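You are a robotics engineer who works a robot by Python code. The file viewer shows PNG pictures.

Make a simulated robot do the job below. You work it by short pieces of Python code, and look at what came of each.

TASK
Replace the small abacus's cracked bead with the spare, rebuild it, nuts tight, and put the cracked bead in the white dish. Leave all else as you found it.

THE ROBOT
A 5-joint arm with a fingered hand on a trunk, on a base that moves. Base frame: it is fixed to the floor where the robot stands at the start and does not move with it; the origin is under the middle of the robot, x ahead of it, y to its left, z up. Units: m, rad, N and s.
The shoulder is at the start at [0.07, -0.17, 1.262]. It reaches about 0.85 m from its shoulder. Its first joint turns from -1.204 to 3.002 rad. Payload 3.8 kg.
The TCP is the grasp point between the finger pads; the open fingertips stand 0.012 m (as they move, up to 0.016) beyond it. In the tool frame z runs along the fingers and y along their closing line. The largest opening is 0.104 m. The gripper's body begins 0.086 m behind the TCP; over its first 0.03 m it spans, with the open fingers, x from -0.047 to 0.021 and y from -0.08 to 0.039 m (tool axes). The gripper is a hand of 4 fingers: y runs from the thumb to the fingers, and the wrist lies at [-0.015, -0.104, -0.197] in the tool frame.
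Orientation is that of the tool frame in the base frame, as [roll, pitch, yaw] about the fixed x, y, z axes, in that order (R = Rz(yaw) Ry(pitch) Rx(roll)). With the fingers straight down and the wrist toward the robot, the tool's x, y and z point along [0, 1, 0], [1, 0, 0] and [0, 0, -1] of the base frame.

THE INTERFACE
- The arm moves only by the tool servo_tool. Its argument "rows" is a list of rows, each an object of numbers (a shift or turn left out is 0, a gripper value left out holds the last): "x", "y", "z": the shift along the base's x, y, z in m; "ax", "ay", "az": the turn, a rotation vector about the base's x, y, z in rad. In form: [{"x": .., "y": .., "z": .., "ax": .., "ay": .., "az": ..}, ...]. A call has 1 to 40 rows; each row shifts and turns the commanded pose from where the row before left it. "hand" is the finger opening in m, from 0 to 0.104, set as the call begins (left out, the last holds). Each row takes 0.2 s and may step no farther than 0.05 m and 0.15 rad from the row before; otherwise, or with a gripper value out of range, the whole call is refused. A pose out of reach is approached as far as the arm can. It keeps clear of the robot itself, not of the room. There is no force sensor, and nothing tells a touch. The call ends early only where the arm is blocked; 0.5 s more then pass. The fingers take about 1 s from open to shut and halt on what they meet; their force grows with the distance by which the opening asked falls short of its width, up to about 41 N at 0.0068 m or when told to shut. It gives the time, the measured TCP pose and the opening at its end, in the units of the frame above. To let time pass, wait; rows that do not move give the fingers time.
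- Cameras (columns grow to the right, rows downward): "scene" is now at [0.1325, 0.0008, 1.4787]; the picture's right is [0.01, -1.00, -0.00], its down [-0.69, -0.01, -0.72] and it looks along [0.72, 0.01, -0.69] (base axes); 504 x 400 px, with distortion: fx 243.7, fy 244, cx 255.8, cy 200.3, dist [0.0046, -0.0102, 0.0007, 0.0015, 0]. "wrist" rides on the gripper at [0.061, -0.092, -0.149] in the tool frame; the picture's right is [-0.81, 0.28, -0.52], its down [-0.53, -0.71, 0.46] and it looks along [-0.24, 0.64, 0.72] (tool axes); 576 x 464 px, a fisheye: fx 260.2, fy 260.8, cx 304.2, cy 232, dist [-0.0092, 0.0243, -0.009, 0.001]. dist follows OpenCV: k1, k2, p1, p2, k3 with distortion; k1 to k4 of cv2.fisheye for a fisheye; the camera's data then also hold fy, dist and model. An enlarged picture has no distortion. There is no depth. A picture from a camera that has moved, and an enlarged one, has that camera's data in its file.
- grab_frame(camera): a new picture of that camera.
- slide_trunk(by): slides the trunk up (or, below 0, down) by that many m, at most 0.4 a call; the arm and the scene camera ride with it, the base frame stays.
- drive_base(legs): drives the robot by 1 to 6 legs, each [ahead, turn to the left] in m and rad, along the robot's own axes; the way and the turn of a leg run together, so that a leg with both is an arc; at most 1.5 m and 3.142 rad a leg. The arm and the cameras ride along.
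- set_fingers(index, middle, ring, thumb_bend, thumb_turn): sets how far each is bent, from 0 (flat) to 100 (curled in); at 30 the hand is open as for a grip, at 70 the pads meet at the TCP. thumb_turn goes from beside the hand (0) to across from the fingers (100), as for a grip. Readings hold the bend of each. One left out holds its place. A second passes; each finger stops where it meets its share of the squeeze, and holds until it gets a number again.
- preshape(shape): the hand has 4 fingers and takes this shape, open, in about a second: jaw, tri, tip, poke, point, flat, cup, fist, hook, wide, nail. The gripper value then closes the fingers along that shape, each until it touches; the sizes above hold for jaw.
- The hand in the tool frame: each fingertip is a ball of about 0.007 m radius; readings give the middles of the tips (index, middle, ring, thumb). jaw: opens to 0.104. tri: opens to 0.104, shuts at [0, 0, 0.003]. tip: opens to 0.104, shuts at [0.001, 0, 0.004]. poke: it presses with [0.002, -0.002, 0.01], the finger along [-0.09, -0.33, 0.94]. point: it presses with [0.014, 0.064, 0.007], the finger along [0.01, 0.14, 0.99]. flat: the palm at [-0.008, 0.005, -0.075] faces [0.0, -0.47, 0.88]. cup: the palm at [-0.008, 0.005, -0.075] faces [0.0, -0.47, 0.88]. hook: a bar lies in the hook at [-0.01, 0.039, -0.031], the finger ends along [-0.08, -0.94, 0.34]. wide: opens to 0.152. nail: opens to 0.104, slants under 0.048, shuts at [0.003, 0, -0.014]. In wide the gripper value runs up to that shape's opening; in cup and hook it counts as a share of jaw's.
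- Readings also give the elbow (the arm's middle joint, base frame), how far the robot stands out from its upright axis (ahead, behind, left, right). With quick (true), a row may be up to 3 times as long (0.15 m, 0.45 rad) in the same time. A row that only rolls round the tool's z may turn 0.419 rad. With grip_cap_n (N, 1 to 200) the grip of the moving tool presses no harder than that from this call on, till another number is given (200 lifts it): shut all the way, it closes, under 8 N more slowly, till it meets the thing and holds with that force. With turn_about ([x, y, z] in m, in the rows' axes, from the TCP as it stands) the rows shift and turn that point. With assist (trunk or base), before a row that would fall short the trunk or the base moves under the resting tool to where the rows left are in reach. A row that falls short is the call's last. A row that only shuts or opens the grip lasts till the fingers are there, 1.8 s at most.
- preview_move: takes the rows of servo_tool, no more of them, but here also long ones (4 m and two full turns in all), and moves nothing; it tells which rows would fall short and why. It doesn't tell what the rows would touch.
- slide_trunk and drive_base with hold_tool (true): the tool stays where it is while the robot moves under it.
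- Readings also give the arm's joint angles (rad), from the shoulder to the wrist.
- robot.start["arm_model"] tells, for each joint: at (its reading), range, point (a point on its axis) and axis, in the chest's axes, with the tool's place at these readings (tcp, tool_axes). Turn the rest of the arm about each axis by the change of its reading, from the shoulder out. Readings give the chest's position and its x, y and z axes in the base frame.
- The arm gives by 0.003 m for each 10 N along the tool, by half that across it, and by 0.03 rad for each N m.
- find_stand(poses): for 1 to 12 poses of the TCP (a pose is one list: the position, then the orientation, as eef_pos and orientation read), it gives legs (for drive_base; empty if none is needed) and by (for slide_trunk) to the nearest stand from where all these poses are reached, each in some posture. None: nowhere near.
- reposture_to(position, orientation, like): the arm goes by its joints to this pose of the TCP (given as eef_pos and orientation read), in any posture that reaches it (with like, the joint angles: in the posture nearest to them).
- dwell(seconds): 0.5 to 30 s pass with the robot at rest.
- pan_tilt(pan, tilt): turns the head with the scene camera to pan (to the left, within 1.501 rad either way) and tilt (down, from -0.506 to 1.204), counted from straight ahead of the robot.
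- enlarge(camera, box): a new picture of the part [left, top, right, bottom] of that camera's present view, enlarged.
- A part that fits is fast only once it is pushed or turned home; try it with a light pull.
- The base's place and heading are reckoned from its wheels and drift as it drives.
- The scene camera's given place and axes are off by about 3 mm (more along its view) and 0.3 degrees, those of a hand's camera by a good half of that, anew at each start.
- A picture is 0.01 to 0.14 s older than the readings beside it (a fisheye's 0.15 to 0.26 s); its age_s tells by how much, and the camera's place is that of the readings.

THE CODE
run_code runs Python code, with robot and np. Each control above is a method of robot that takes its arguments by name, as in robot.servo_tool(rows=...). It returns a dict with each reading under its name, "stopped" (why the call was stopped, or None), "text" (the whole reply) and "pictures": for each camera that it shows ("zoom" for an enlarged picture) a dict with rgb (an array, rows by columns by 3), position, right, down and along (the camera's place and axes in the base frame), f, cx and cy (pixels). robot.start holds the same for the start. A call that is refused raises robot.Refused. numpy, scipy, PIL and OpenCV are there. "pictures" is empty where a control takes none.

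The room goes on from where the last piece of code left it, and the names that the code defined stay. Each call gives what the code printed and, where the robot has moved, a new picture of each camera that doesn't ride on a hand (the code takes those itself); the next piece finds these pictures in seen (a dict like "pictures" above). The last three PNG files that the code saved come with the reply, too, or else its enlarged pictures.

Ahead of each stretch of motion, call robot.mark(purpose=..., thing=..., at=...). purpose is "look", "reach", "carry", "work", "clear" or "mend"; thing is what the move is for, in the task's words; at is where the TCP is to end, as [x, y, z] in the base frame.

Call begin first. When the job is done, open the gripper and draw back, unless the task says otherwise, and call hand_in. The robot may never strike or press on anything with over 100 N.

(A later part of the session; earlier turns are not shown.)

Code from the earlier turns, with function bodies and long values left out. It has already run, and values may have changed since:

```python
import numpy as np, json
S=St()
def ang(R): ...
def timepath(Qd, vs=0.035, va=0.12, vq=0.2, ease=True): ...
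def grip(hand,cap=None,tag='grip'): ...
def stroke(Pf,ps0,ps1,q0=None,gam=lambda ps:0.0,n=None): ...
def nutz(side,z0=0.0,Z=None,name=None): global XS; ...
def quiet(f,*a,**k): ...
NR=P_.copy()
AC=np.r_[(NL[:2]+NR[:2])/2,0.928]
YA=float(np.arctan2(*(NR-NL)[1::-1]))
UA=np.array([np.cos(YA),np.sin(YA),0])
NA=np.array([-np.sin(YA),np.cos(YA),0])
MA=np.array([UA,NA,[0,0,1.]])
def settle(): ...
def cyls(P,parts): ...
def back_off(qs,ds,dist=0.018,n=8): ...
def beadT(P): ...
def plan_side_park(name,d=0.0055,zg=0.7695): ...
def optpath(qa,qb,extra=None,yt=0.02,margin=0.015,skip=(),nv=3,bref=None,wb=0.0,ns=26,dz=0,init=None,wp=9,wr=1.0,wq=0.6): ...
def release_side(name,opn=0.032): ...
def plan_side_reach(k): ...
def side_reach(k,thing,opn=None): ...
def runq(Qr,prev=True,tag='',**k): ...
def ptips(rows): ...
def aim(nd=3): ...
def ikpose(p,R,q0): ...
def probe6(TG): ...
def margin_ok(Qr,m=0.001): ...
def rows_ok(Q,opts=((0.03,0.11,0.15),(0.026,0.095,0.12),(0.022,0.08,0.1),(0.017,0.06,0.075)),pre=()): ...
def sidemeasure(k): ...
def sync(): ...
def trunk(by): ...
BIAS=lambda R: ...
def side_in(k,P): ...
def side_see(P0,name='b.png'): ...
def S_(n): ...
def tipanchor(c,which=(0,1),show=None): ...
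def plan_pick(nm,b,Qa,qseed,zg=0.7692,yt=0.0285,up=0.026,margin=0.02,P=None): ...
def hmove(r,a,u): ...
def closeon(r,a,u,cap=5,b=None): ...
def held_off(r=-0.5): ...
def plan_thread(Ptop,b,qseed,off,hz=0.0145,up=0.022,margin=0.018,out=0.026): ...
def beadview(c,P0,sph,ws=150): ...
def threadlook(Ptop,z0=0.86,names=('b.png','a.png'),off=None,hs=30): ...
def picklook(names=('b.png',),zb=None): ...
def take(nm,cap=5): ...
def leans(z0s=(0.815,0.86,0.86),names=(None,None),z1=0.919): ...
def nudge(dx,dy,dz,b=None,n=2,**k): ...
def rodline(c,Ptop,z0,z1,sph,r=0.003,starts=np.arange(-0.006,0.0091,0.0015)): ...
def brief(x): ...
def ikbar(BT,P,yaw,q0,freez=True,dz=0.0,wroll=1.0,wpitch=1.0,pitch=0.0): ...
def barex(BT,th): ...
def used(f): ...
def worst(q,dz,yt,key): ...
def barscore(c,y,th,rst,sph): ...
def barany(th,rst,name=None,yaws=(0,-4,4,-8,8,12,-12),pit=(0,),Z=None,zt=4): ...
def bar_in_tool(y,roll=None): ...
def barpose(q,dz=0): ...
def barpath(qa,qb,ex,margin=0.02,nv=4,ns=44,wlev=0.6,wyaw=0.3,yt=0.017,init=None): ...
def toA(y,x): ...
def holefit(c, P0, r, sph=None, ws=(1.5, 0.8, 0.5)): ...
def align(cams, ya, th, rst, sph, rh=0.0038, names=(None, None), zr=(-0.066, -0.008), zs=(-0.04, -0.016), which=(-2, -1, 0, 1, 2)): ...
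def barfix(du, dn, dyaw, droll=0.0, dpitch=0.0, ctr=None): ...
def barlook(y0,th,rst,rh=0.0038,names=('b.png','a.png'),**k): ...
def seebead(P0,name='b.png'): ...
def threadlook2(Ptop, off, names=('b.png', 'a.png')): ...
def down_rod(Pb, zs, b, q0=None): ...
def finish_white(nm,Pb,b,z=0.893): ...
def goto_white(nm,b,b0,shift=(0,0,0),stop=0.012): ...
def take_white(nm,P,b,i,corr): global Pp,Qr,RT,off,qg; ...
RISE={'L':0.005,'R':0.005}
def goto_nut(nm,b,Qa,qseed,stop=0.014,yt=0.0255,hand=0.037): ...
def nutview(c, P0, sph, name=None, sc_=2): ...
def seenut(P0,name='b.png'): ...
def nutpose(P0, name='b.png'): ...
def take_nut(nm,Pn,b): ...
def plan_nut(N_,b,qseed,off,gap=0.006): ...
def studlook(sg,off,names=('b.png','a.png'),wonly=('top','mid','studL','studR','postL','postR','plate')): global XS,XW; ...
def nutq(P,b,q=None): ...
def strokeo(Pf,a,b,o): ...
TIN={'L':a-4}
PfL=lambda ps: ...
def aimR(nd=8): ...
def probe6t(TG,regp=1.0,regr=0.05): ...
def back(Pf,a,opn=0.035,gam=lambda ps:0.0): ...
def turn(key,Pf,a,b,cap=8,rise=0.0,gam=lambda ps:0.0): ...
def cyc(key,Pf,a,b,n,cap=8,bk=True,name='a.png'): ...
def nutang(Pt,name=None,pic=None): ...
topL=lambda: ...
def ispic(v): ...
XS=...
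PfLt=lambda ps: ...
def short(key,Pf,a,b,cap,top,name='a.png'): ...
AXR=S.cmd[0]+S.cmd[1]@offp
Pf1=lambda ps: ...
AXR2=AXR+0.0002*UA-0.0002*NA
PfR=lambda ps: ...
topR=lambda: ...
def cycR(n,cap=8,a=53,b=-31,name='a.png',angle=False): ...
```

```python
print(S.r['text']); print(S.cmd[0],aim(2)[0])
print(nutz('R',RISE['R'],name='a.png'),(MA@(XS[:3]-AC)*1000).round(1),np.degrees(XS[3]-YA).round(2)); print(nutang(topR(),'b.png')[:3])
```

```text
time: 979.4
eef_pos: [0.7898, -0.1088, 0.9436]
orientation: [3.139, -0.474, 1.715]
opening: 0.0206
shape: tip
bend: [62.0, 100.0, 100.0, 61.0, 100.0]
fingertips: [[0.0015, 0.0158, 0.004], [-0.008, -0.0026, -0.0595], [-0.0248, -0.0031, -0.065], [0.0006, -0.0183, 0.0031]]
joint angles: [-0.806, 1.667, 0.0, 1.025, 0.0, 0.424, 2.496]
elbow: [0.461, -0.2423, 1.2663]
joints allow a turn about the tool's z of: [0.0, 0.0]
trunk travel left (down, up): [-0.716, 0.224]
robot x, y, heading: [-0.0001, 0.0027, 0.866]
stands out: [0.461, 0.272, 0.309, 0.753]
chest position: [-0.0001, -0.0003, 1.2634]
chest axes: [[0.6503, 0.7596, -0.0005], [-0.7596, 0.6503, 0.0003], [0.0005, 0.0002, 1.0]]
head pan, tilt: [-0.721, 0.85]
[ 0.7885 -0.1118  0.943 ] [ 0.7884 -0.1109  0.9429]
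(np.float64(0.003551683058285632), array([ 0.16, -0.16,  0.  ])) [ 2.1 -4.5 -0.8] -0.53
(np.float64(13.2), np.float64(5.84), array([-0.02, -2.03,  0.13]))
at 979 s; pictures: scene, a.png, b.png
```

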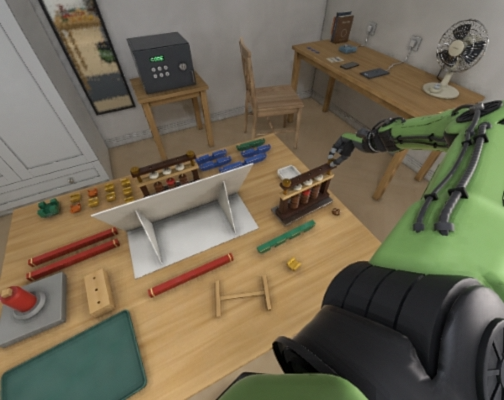

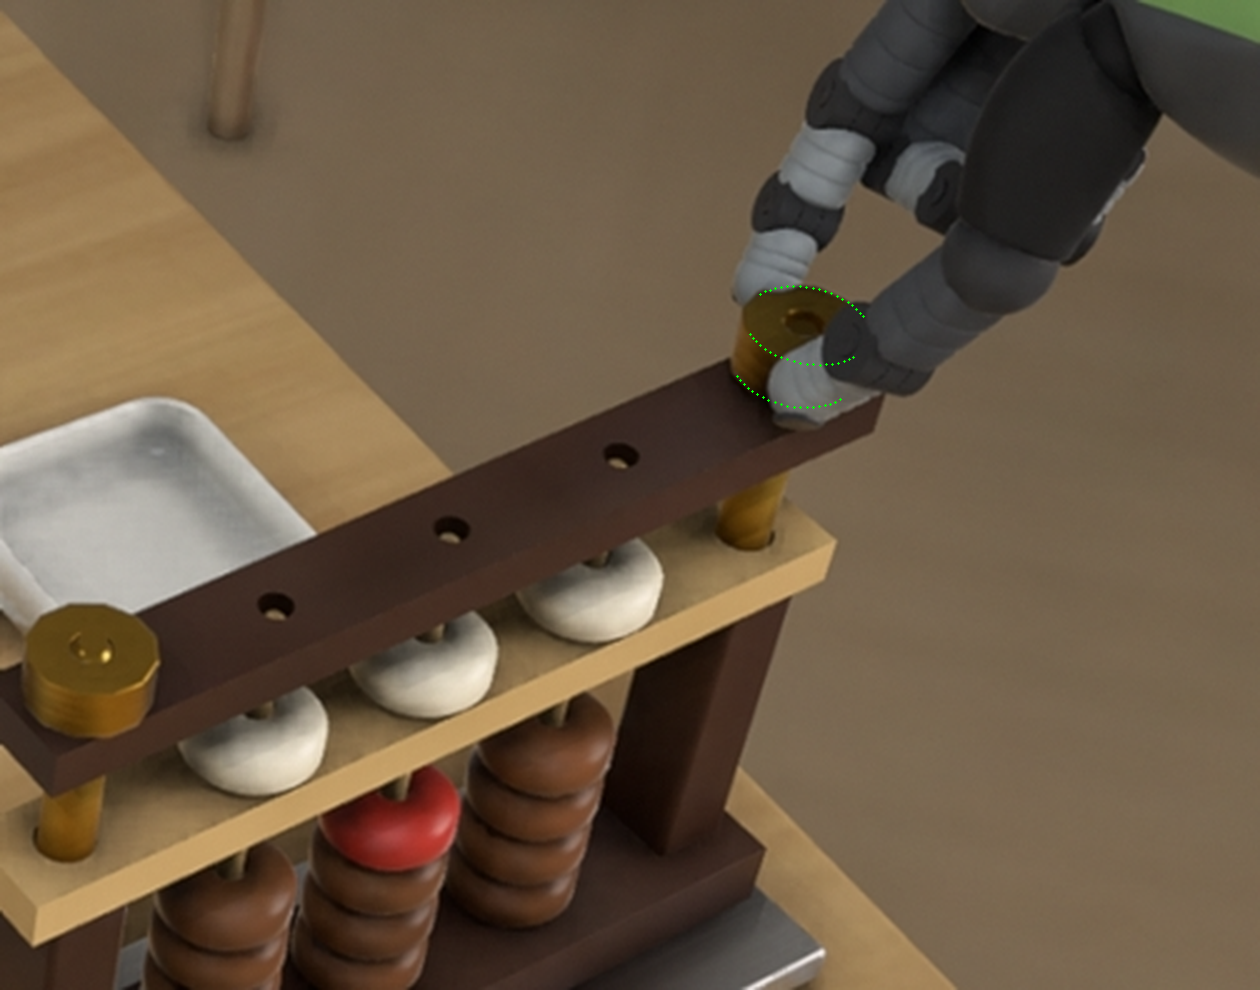

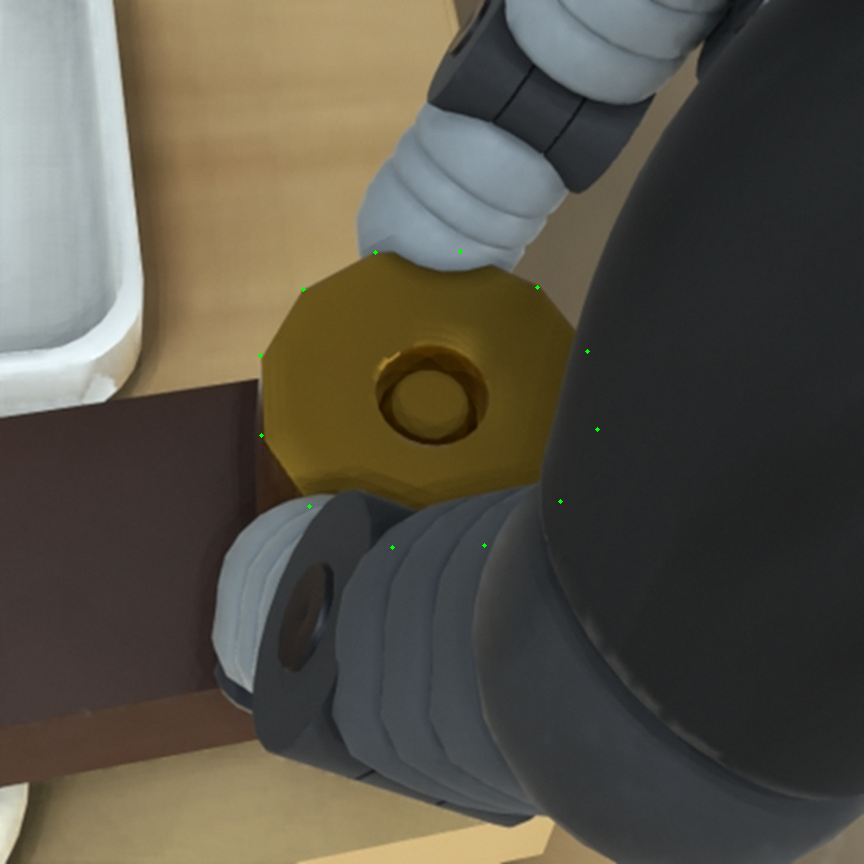

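```python
print(sync()); RISE['R']=0.0035
quiet(back,PfR,53); print(nutz('R',RISE['R']),nutang(topR())[:3])
def cycR(n,cap=8,a=53,b=-31,name='a.png',angle=False):
    for k in range(n):
        quiet(turn,'R',PfR,a,b,cap=cap,rise=-0.00029); RISE['R']=max(RISE['R']-0.00028,-0.0001); TIN['R']+=a-b
        ep=((S.p-S.cmd[0])*1000).round(1); tp=(S.tips[[0,3]]*1000).round(1).tolist()
        if np.linalg.norm(ep)>4.5: print('hand off its aim',ep,tp); return
        quiet(back,PfR,a)
        z,g=nutz('R',RISE['R'],name=name if k==n-1 else None); print(k,'rise meas',round(z*1000,2),g,'assumed',round(RISE['R']*1000,2),'ab',(MA@(XS[:3]-AC)*1000).round(1),np.degrees(XS[3]-YA).round(2),'err',ep,tp)
        if angle: print('   angle',nutang(topR(),'b.png')[:3])
cycR(6,angle=True); print(TIN)
```

```text
[-0.1  0.8 -0.1]
(np.float64(0.0034213278528190507), array([-0.16,  0.  ,  0.08])) (np.float64(15.7), np.float64(6.37), array([1.24, 0.12, 0.37]))
0 rise meas 3.22 [-0.16  0.    0.17] assumed 3.22 ab [ 2.1 -4.6 -0.6] -0.57 err [ 0.9  0.4 -0.2] [[0.3, 17.0, 4.1], [0.5, -17.9, 3.4]]
   angle (np.float64(29.6), np.float64(7.08), array([ 0.36, -0.14,  0.2 ]))
1 rise meas 2.82 [-0.16  0.    0.17] assumed 2.94 ab [ 2.  -4.5 -0.7] -0.55 err [ 1.9 -0.5 -0.4] [[-0.3, 16.2, 4.2], [-0.4, -18.9, 2.1]]
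   angle (np.float64(4.2), np.float64(6.74), array([-1.25, -1.06,  0.13]))
2 rise meas 2.62 [-0.16  0.    0.17] assumed 2.66 ab [ 2.1 -4.4 -0.9] -0.54 err [-0.5 -0.   0.4] [[0.6, 17.1, 3.8], [-0.8, -18.2, 2.2]]
   angle (np.float64(12.8), np.float64(6.54), array([-0.63, -1.37,  0.15]))
3 rise meas 2.3 [-0.16  0.    0.  ] assumed 2.38 ab [ 2.1 -4.5 -1.5] -0.56 err [ 2.3  0.9 -0.5] [[1.0, 17.3, 3.2], [-0.1, -18.5, 2.9]]
   angle (np.float64(15.0), np.float64(7.06), array([-0.84, -2.6 ,  0.11]))
4 rise meas 2.11 [-0.16  0.    0.17] assumed 2.1 ab [ 2.1 -4.3 -1. ] -0.56 err [1.5 1.4 0.9] [[0.3, 15.8, 5.3], [0.2, -20.0, 2.7]]
   angle (np.float64(24.9), np.float64(6.24), array([ 0.8 , -1.51,  0.43]))
5 rise meas 1.83 [-0.16  0.    0.17] assumed 1.82 ab [ 2.  -4.4 -0.8] -0.55 err [ 1.8  0.3 -0. ] [[0.0, 17.1, 4.3], [0.0, -18.8, 2.8]]
   angle (np.float64(17.0), np.float64(6.8), array([-0.86, -2.02,  0.32]))
{'L': np.float64(1586.260880393626), 'R': np.float64(968.4171948109058)}
at 1037 s; pictures: scene, a.png, b.png
```

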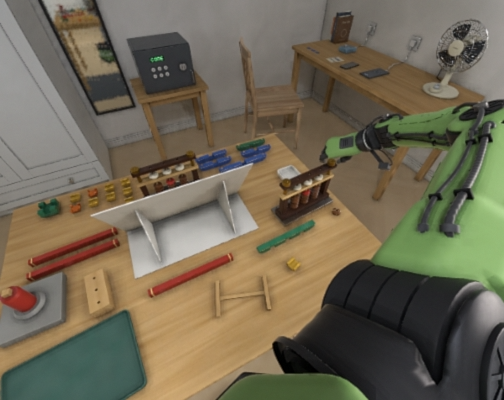

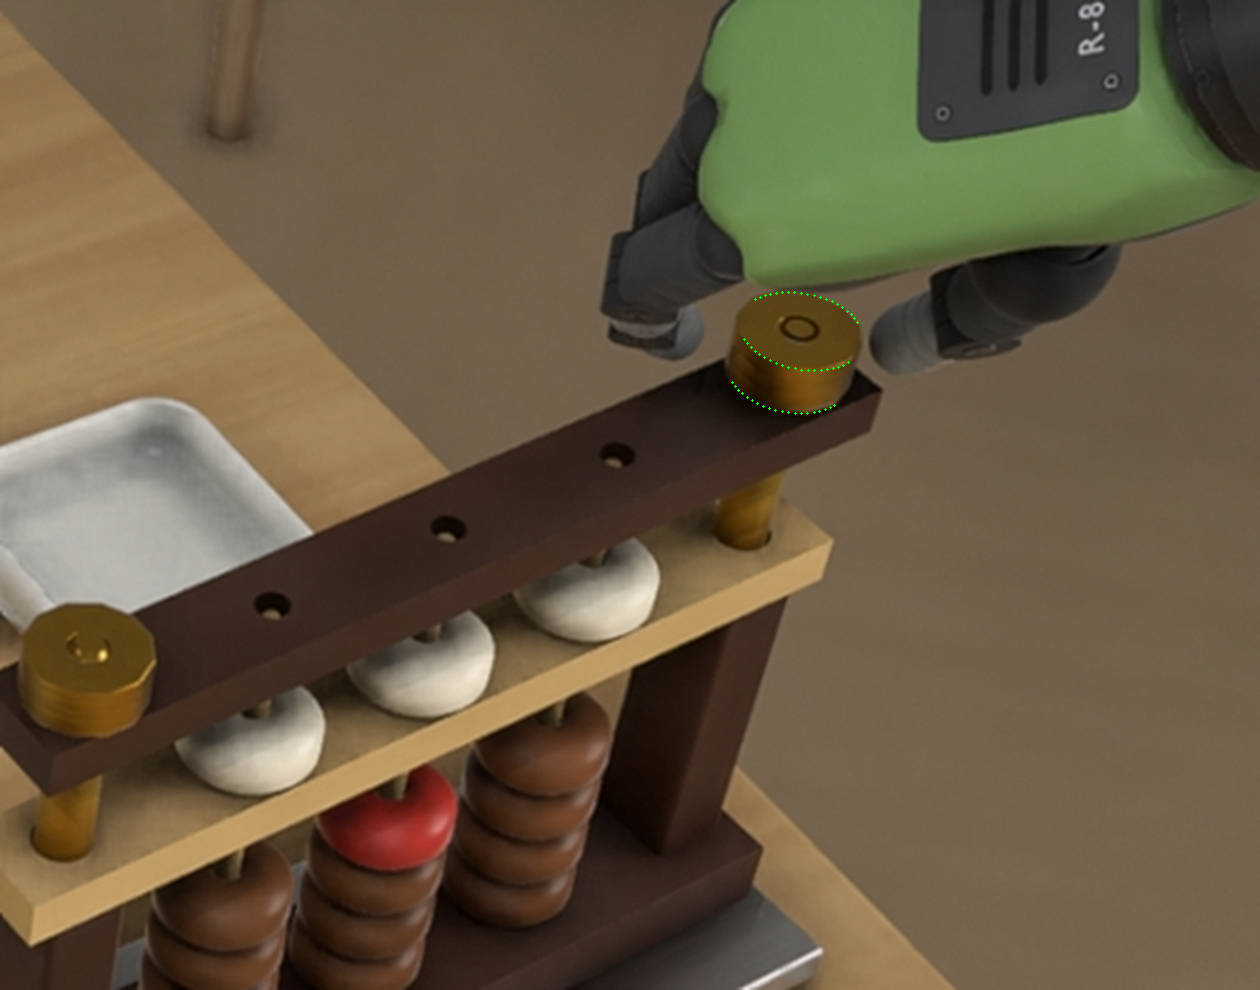

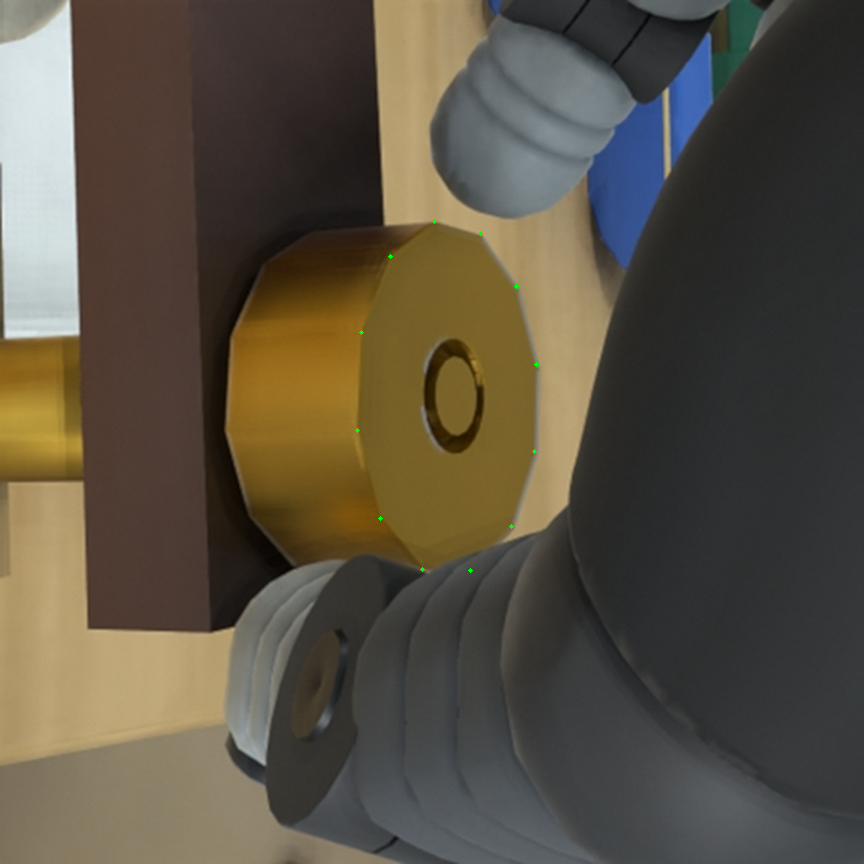

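```python
cycR(5,angle=True); print(TIN)
```

```text
0 rise meas 1.63 [-0.17  0.08  0.17] assumed 1.54 ab [ 2.3 -4.4 -1.1] -0.55 err [1.7 0.6 1.5] [[0.3, 16.3, 4.1], [1.5, -19.8, 3.1]]
   angle (np.float64(23.0), np.float64(6.64), array([-0.57, -1.48,  0.27]))
1 rise meas 1.35 [-0.16  0.    0.17] assumed 1.26 ab [ 2.1 -4.4 -0.8] -0.56 err [0.7 2.4 0.1] [[-0.1, 16.5, 4.6], [1.1, -19.5, 2.9]]
   angle (np.float64(5.0), np.float64(6.78), array([-1.94, -2.84,  0.23]))
2 rise meas 1.15 [-0.17  0.    0.17] assumed 0.98 ab [ 2.2 -4.5 -0.9] -0.55 err [1.  1.3 1.5] [[-0.5, 16.0, 3.9], [0.6, -19.6, 3.1]]
   angle (np.float64(4.2), np.float64(6.84), array([-1.18, -2.52,  0.16]))
3 rise meas 0.79 [-0.16 -0.08  0.17] assumed 0.7 ab [ 2.1 -4.5 -0.7] -0.54 err [2.8 1.  0.7] [[0.0, 14.4, 3.8], [0.6, -19.4, 3.2]]
   angle (np.float64(16.0), np.float64(6.96), array([-0.74, -2.43,  0.31]))
4 rise meas 0.72 [-0.08 -0.16  0.17] assumed 0.42 ab [ 2.  -4.6 -0.6] -0.53 err [ 0.2  2.3 -0.1] [[0.3, 15.7, 4.6], [-0.4, -19.6, 3.4]]
   angle (np.float64(22.9), np.float64(7.11), array([-1.89, -3.39,  0.13]))
{'L': np.float64(1586.260880393626), 'R': np.float64(1388.4171948109058)}
at 1082 s; pictures: scene, a.png, b.png
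```

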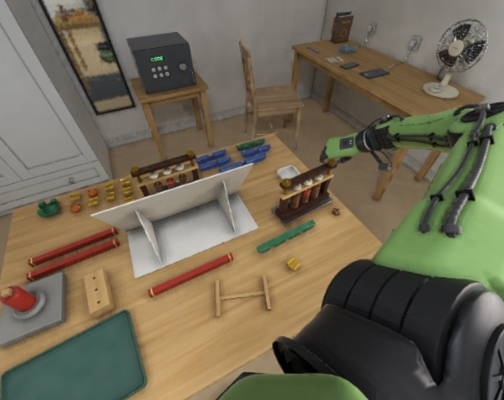

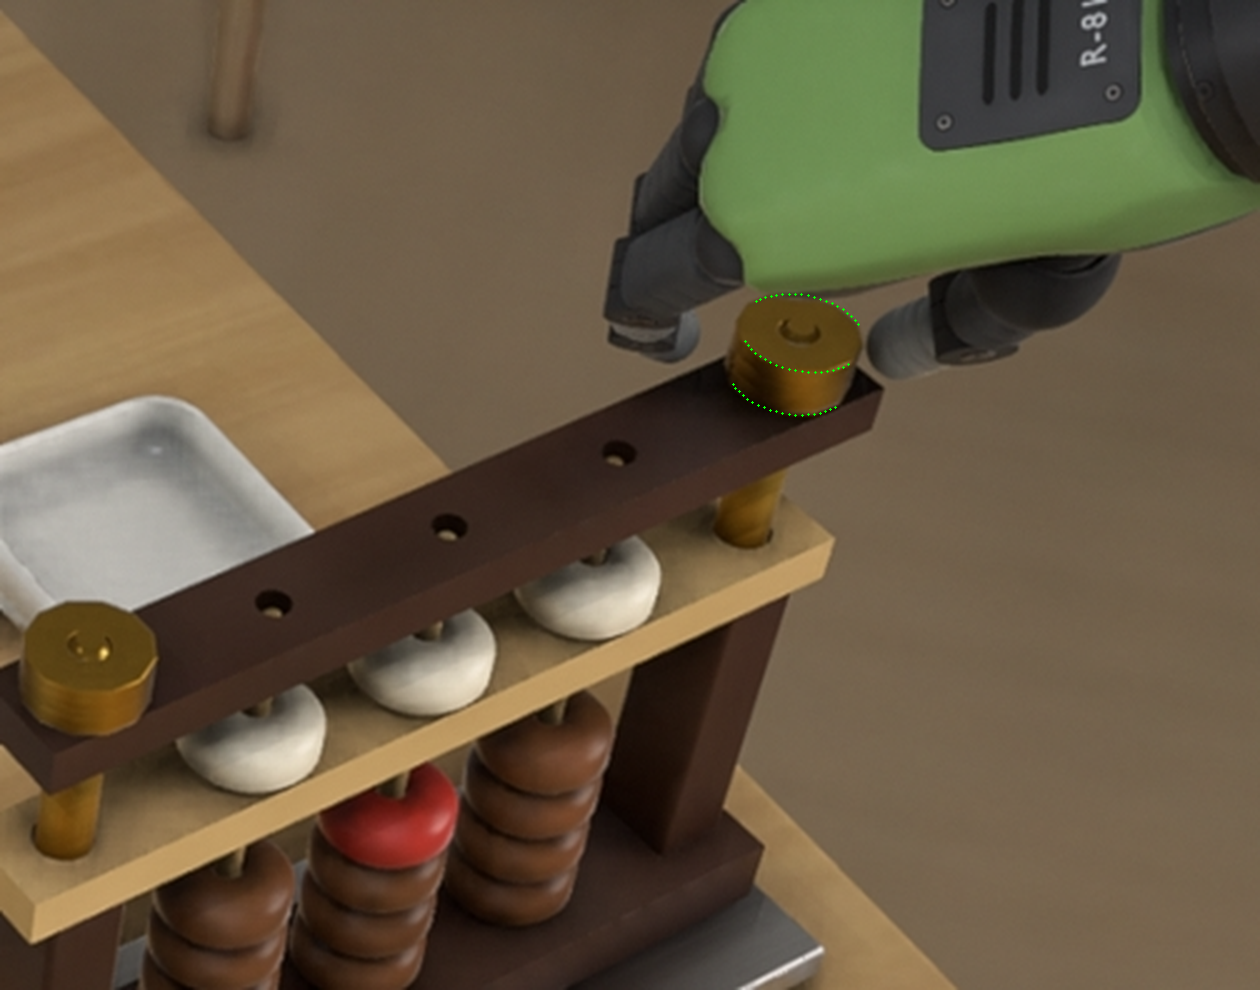

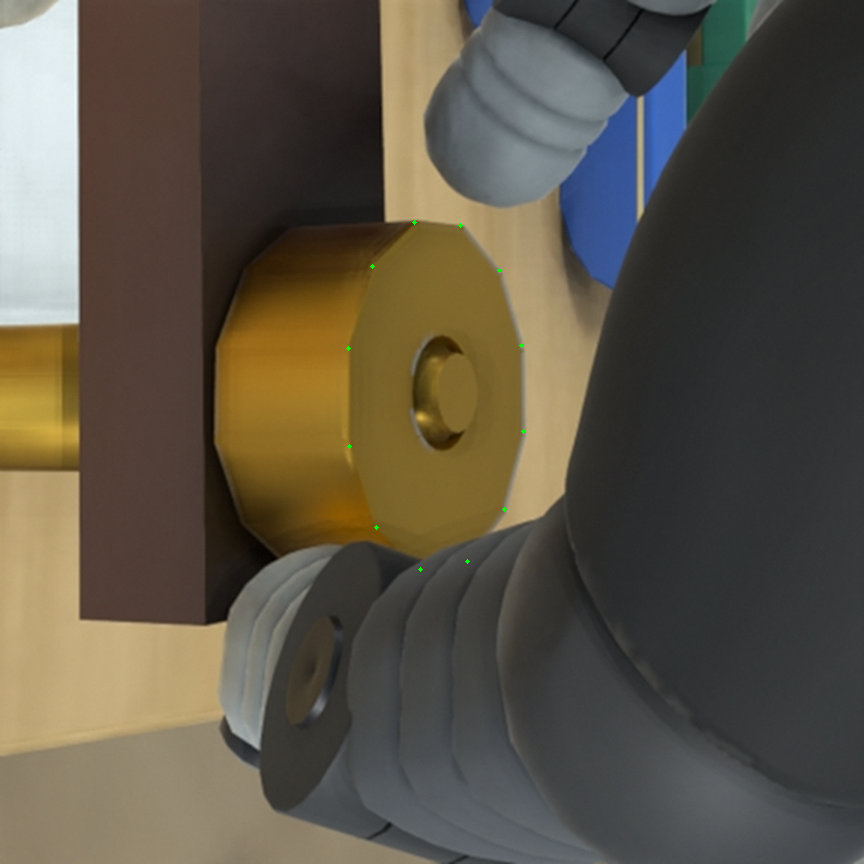

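```python
print('aim-cmd',((aim(3)[0]-S.cmd[0])*1000).round(2),'meas-cmd',((S.p-S.cmd[0])*1000).round(2),S.cp,S.r['robot x, y, heading']); 
pa_,Ra_,e=aimR(); print(np.degrees(ang(Ra_)),np.degrees(ang(S.cmd[1])),np.degrees(ang(S.R)))
print((S.tips[[0,3]]*1000).round(1))
```

```text
aim-cmd [1.7  2.11 0.12] meas-cmd [ 1.95  1.55 -0.09] [ 0.0005 -0.0001  1.2627] [-0.0001, 0.0026, 0.866]
[ 91.5177 -30.9804   0.2257] [ 92.1213 -31.6334   0.    ] [ 92.4083 -32.0859  -0.2229]
[[  0.1  25.1   4.1]
 [ -0.6 -24.7   3.6]]
at 1082 s; pictures: scene
```

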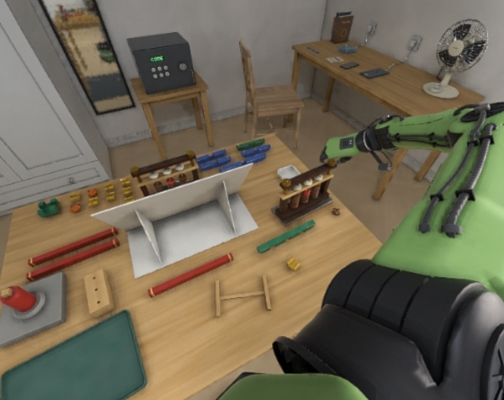

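```python
print(sync()); RISE['R']=0.0006
runq([stroke(PfR,53,53.01)[-1]],tag='centre'); print(nutang(topR())[:3])
_back=back
def back(Pf,a,opn=0.035,gam=lambda ps:0.0):
    sync(); _back(Pf,a,opn,gam)
cycR(2,cap=12,angle=True); print(TIN)
```

```text
[1.7 2.1 0.2]
centre t 1083.1 stopped None err mm [ 1.5  0.2 -0.1] deg [ 0.14 -0.44  0.1 ] q [-0.74   1.648  1.058  0.613  0.752] open 0.0342 chest [ 0.0006 -0.0008  1.2658]
(np.float64(22.3), np.float64(7.09), array([-1.43, -1.73, -0.03]))
0 rise meas 0.62 [0.   0.   0.08] assumed 0.32 ab [ 2.1 -4.4 -1. ] -0.55 err [ 0.8 -0.9  0.4] [[1.1, 17.2, 3.8], [0.8, -17.0, 2.8]]
   angle (np.float64(26.0), np.float64(6.86), array([1.57, 0.47, 0.27]))
1 rise meas 0.25 [ 0.   -0.17  0.  ] assumed 0.04 ab [ 2.2 -4.5 -0.8] -0.56 err [ 0.2  1.  -0.1] [[0.7, 17.5, 4.3], [0.1, -18.2, 1.6]]
   angle (np.float64(28.7), np.float64(7.58), array([-0.06, -0.39,  0.28]))
{'L': np.float64(1586.260880393626), 'R': np.float64(1556.4171948109058)}
at 1101 s; pictures: scene, a.png, b.png
```

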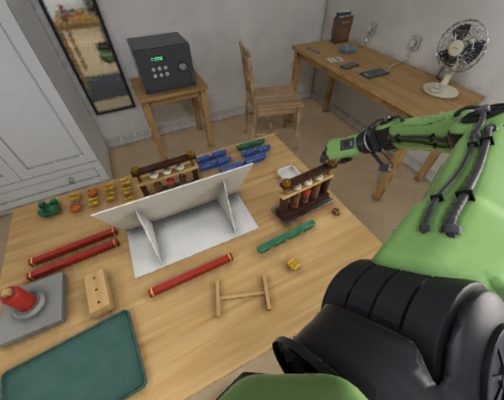

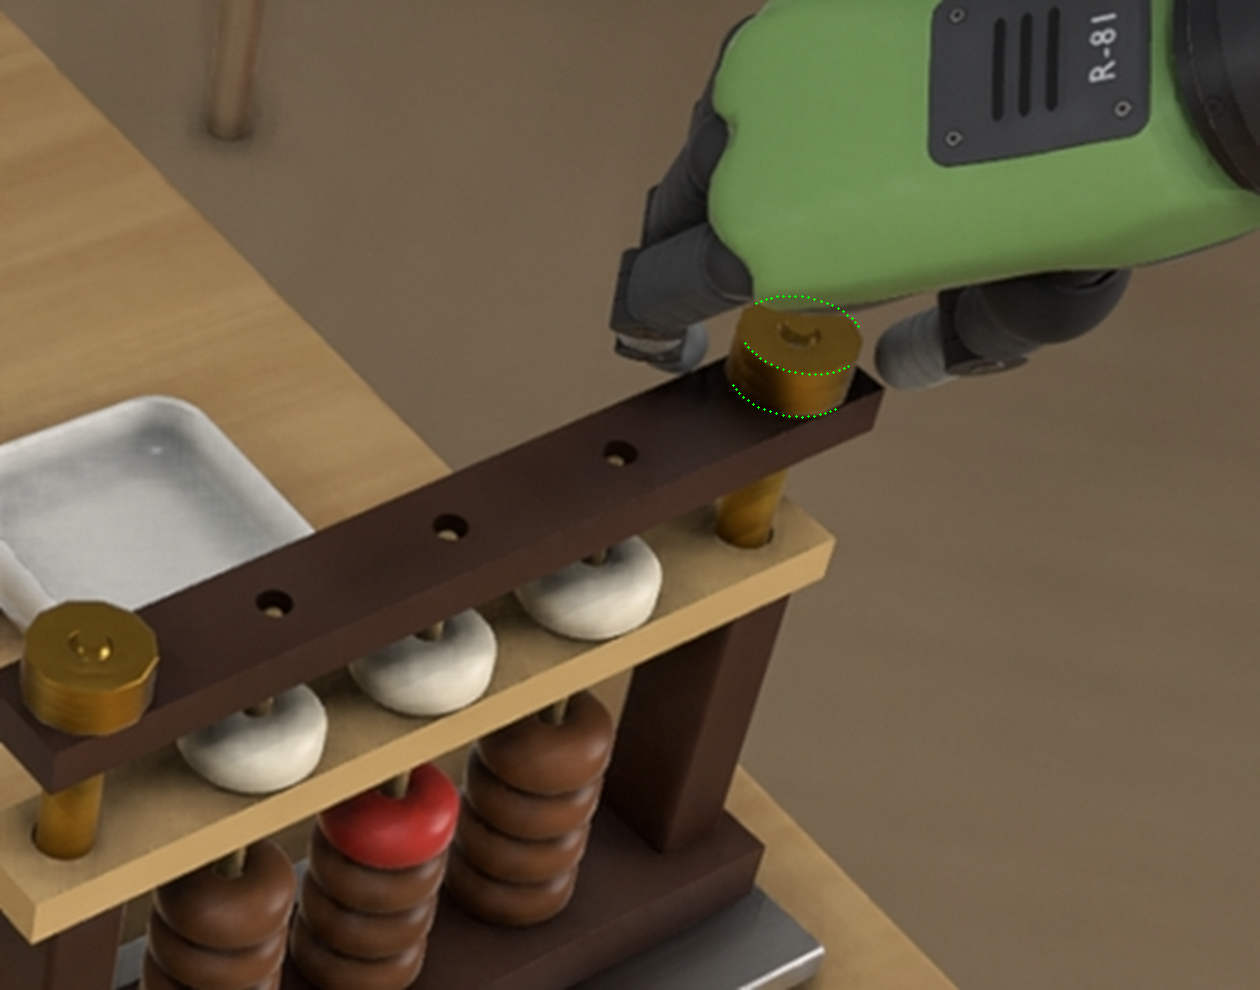

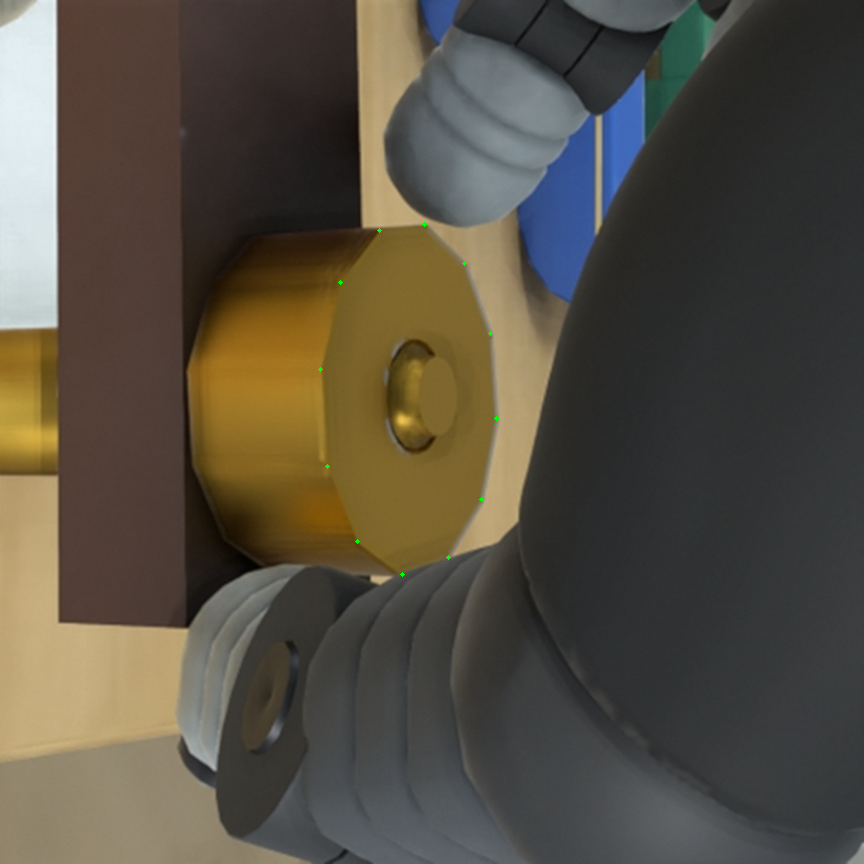

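```python
RISE['R']=0.0001
turn('R',PfR,53,8,cap=12,rise=-0.0002); print((S.tips[[0,3]]*1000).round(1).tolist()); RISE['R']=-0.0001
settle(); print('held',nutang(topR(),'a.png')[:3], nutz('R',0.0,name='b.png'))
```

```text
rows 10
turn t 1103.6 stopped None err mm [0.9 0.5 0. ] deg [-0.12  0.01  0.33] q [-0.944  1.831  0.993  0.511  1.827] open 0.0197 chest [ 0.0008 -0.0002  1.2634]
[[-0.3, 16.1, 4.1], [-1.3, -18.2, 3.6]]
held (np.float64(3.3), np.float64(5.69), array([-0.12, -0.37,  0.23])) (np.float64(0.0002127185136321283), array([ 0.  , -0.17,  0.17]))
at 1104 s; pictures: scene, a.png, b.png
```

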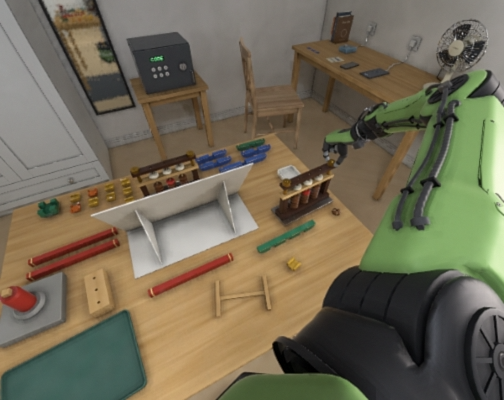

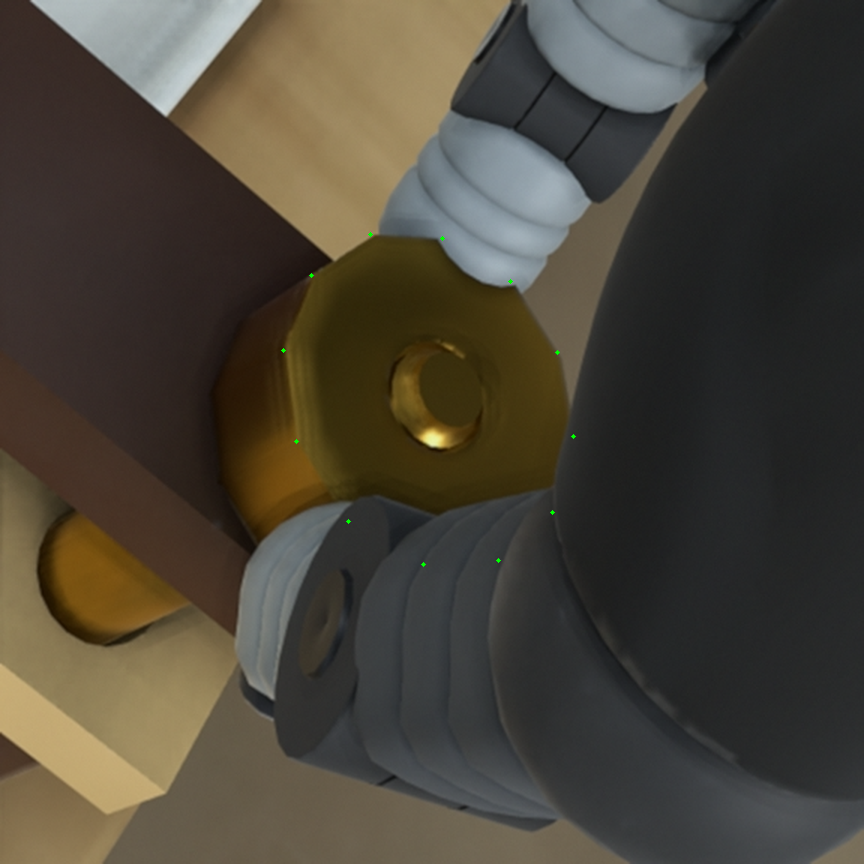

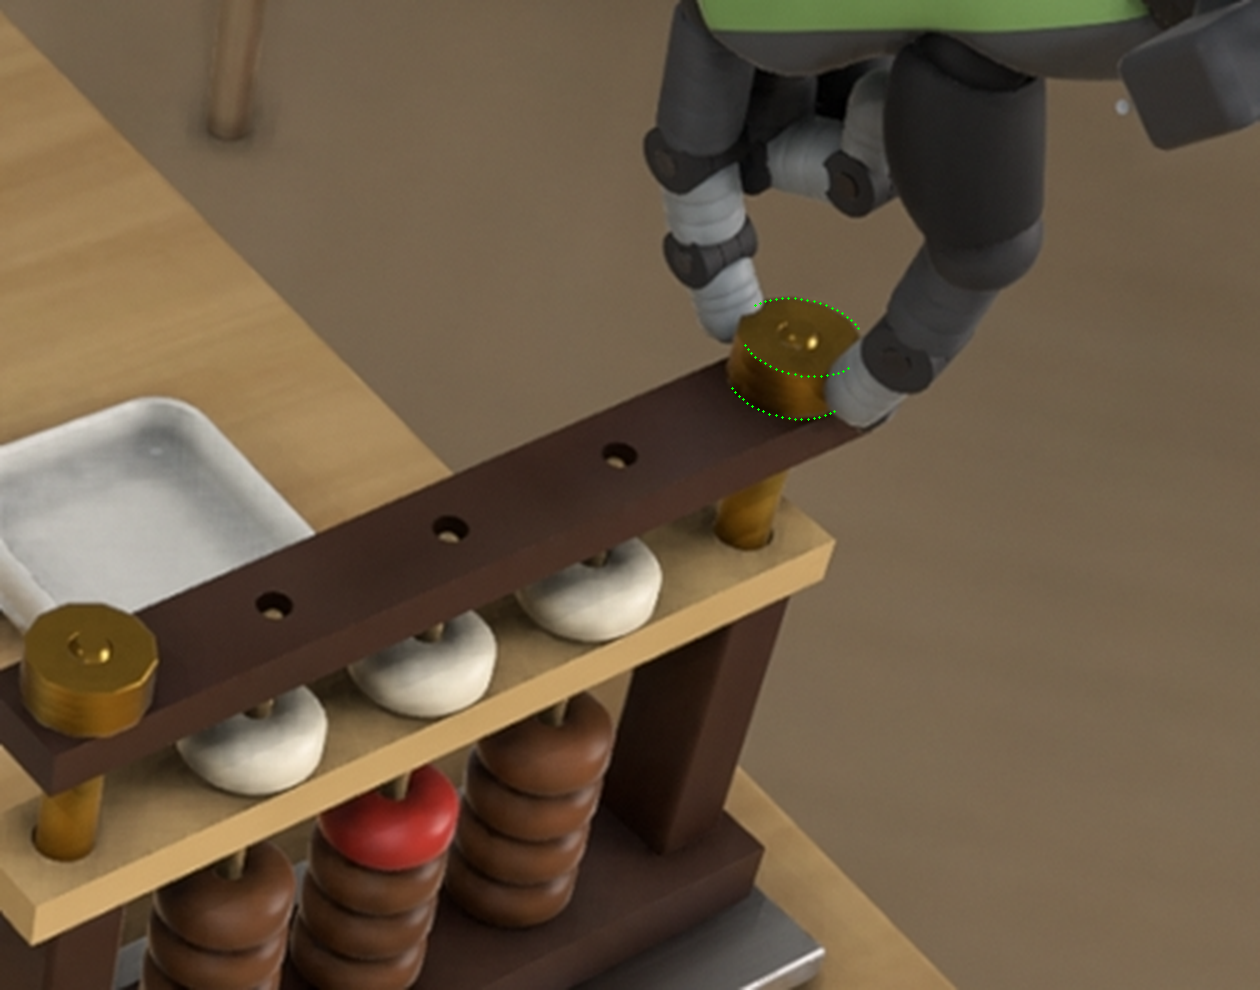

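```python
sync()
runq([S.qc]+timepath(stroke(PfR,8,-12),va=0.06,vq=0.1),tag='snug',hand=0.0,grip_cap_n=15); print((S.tips[[0,3]]*1000).round(1).tolist())
print('held',nutang(topR(),'b.png')[:3])
grip(0.035); settle(); print('free',nutang(topR(),'a.png')[:3], nutz('R',0.0,name='c.png'),(MA@(XS[:3]-AC)*1000).round(1),np.degrees(XS[3]-YA).round(2))
```

```text
snug t 1106.3 stopped None err mm [ 0.9 -0.4 -1.4] deg [-0.19  0.    0.41] q [-0.937  1.803  0.988  0.476  2.203] open 0.0193 chest [0.0016 0.0019 1.2629]
[[1.4, 16.0, 3.4], [0.0, -17.9, 2.4]]
held (np.float64(19.9), np.float64(5.88), array([0.36, 0.1 , 0.28]))
grip t 1107.8 stopped None err mm [ 0.6 -0.6 -1.6] deg [-0.39 -0.24  0.44] q [-0.941  1.805  0.99   0.473  2.204] open 0.0341 chest [0.0011 0.0018 1.2629]
[[0.0001, 0.0256, 0.0041], [-0.0002, -0.0257, 0.0034]] [55.0, 93.0, 96.0, 57.0, 100.0]
free (np.float64(17.6), np.float64(8.66), array([0.64, 0.89, 0.23])) (np.float64(0.00012595066725398712), array([ 0.  , -0.16,  0.  ])) [ 2.2 -4.4 -1. ] -0.56
at 1108 s; pictures: scene, b.png, a.png, c.png
```

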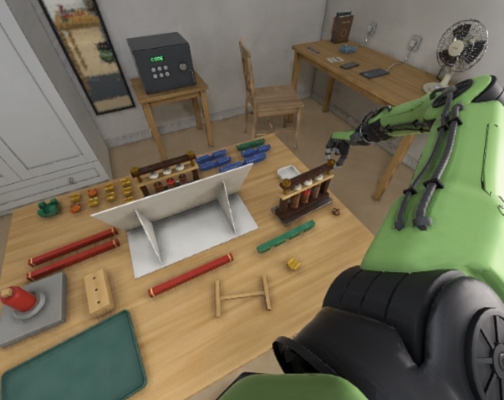

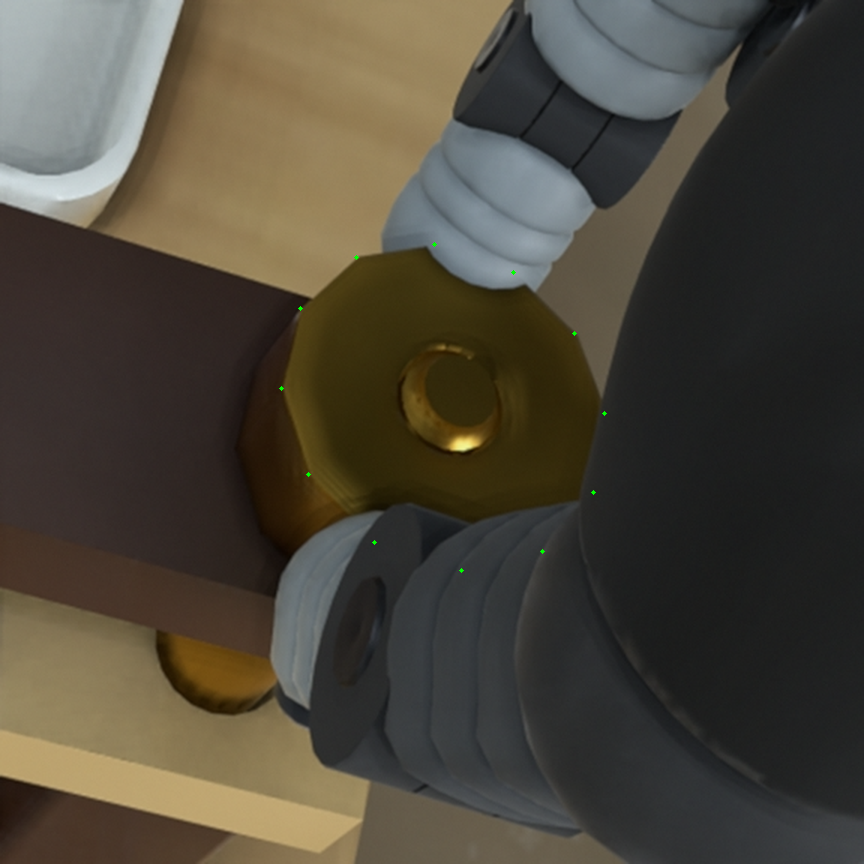

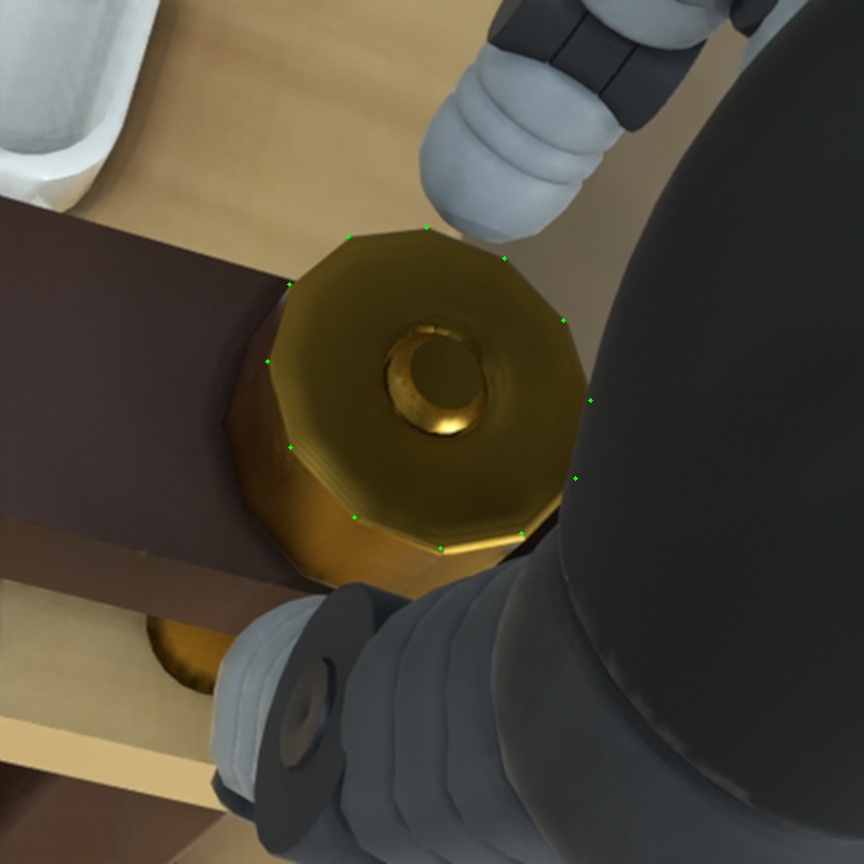

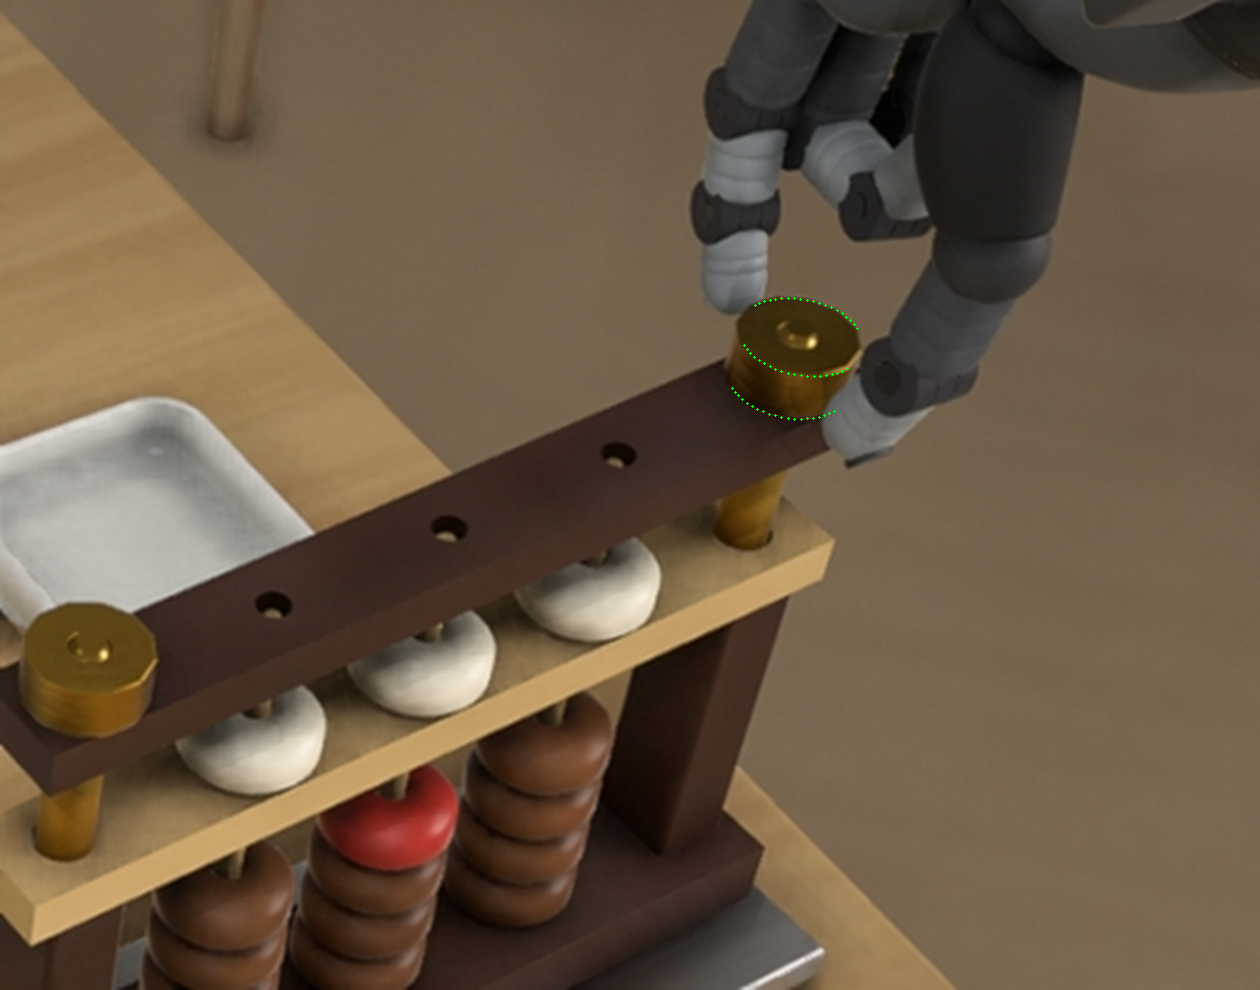

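```python
sync()
PfRt=lambda ps: np.r_[AXR2[:2]+[0.0003,0.0003],NR[2]-0.0036]
o=short('R',PfRt,10,-12,15,topR()+[0.0005,0.0005,0])
```

```text
back t 1109.5 stopped None err mm [-0.2 -0.9 -0.3] deg [0.16 0.05 0.4 ] q [-0.935  1.826  0.998  0.513  1.78 ] open 0.0332 chest [0.0005 0.0007 1.2624]
turn t 1112.6 stopped None err mm [-0.3  0.1 -0.4] deg [0.06 0.13 0.46] q [-0.937  1.803  0.995  0.469  2.204] open 0.0183 chest [ 0.0006 -0.0009  1.264 ]
[[0.5, 16.4, 3.8], [-2.0, -17.5, 3.0]]
  held (np.float64(18.5), np.float64(5.86), array([ 0.61, -0.67,  0.38]))
grip t 1114.0 stopped None err mm [0.4 0.8 1.1] deg [ 0.09 -0.06  0.43] q [-0.939  1.805  0.993  0.469  2.206] open 0.0337 chest [-0.0001  0.0004  1.2648]
[[0.0002, 0.0249, 0.0049], [0.0007, -0.0261, 0.0033]] [55.0, 94.0, 95.0, 57.0, 100.0]
  angle (np.float64(13.7), np.float64(8.07), array([ 0.13, -0.62,  0.15]))
at 1115 s; pictures: scene, b.png, a.png
```

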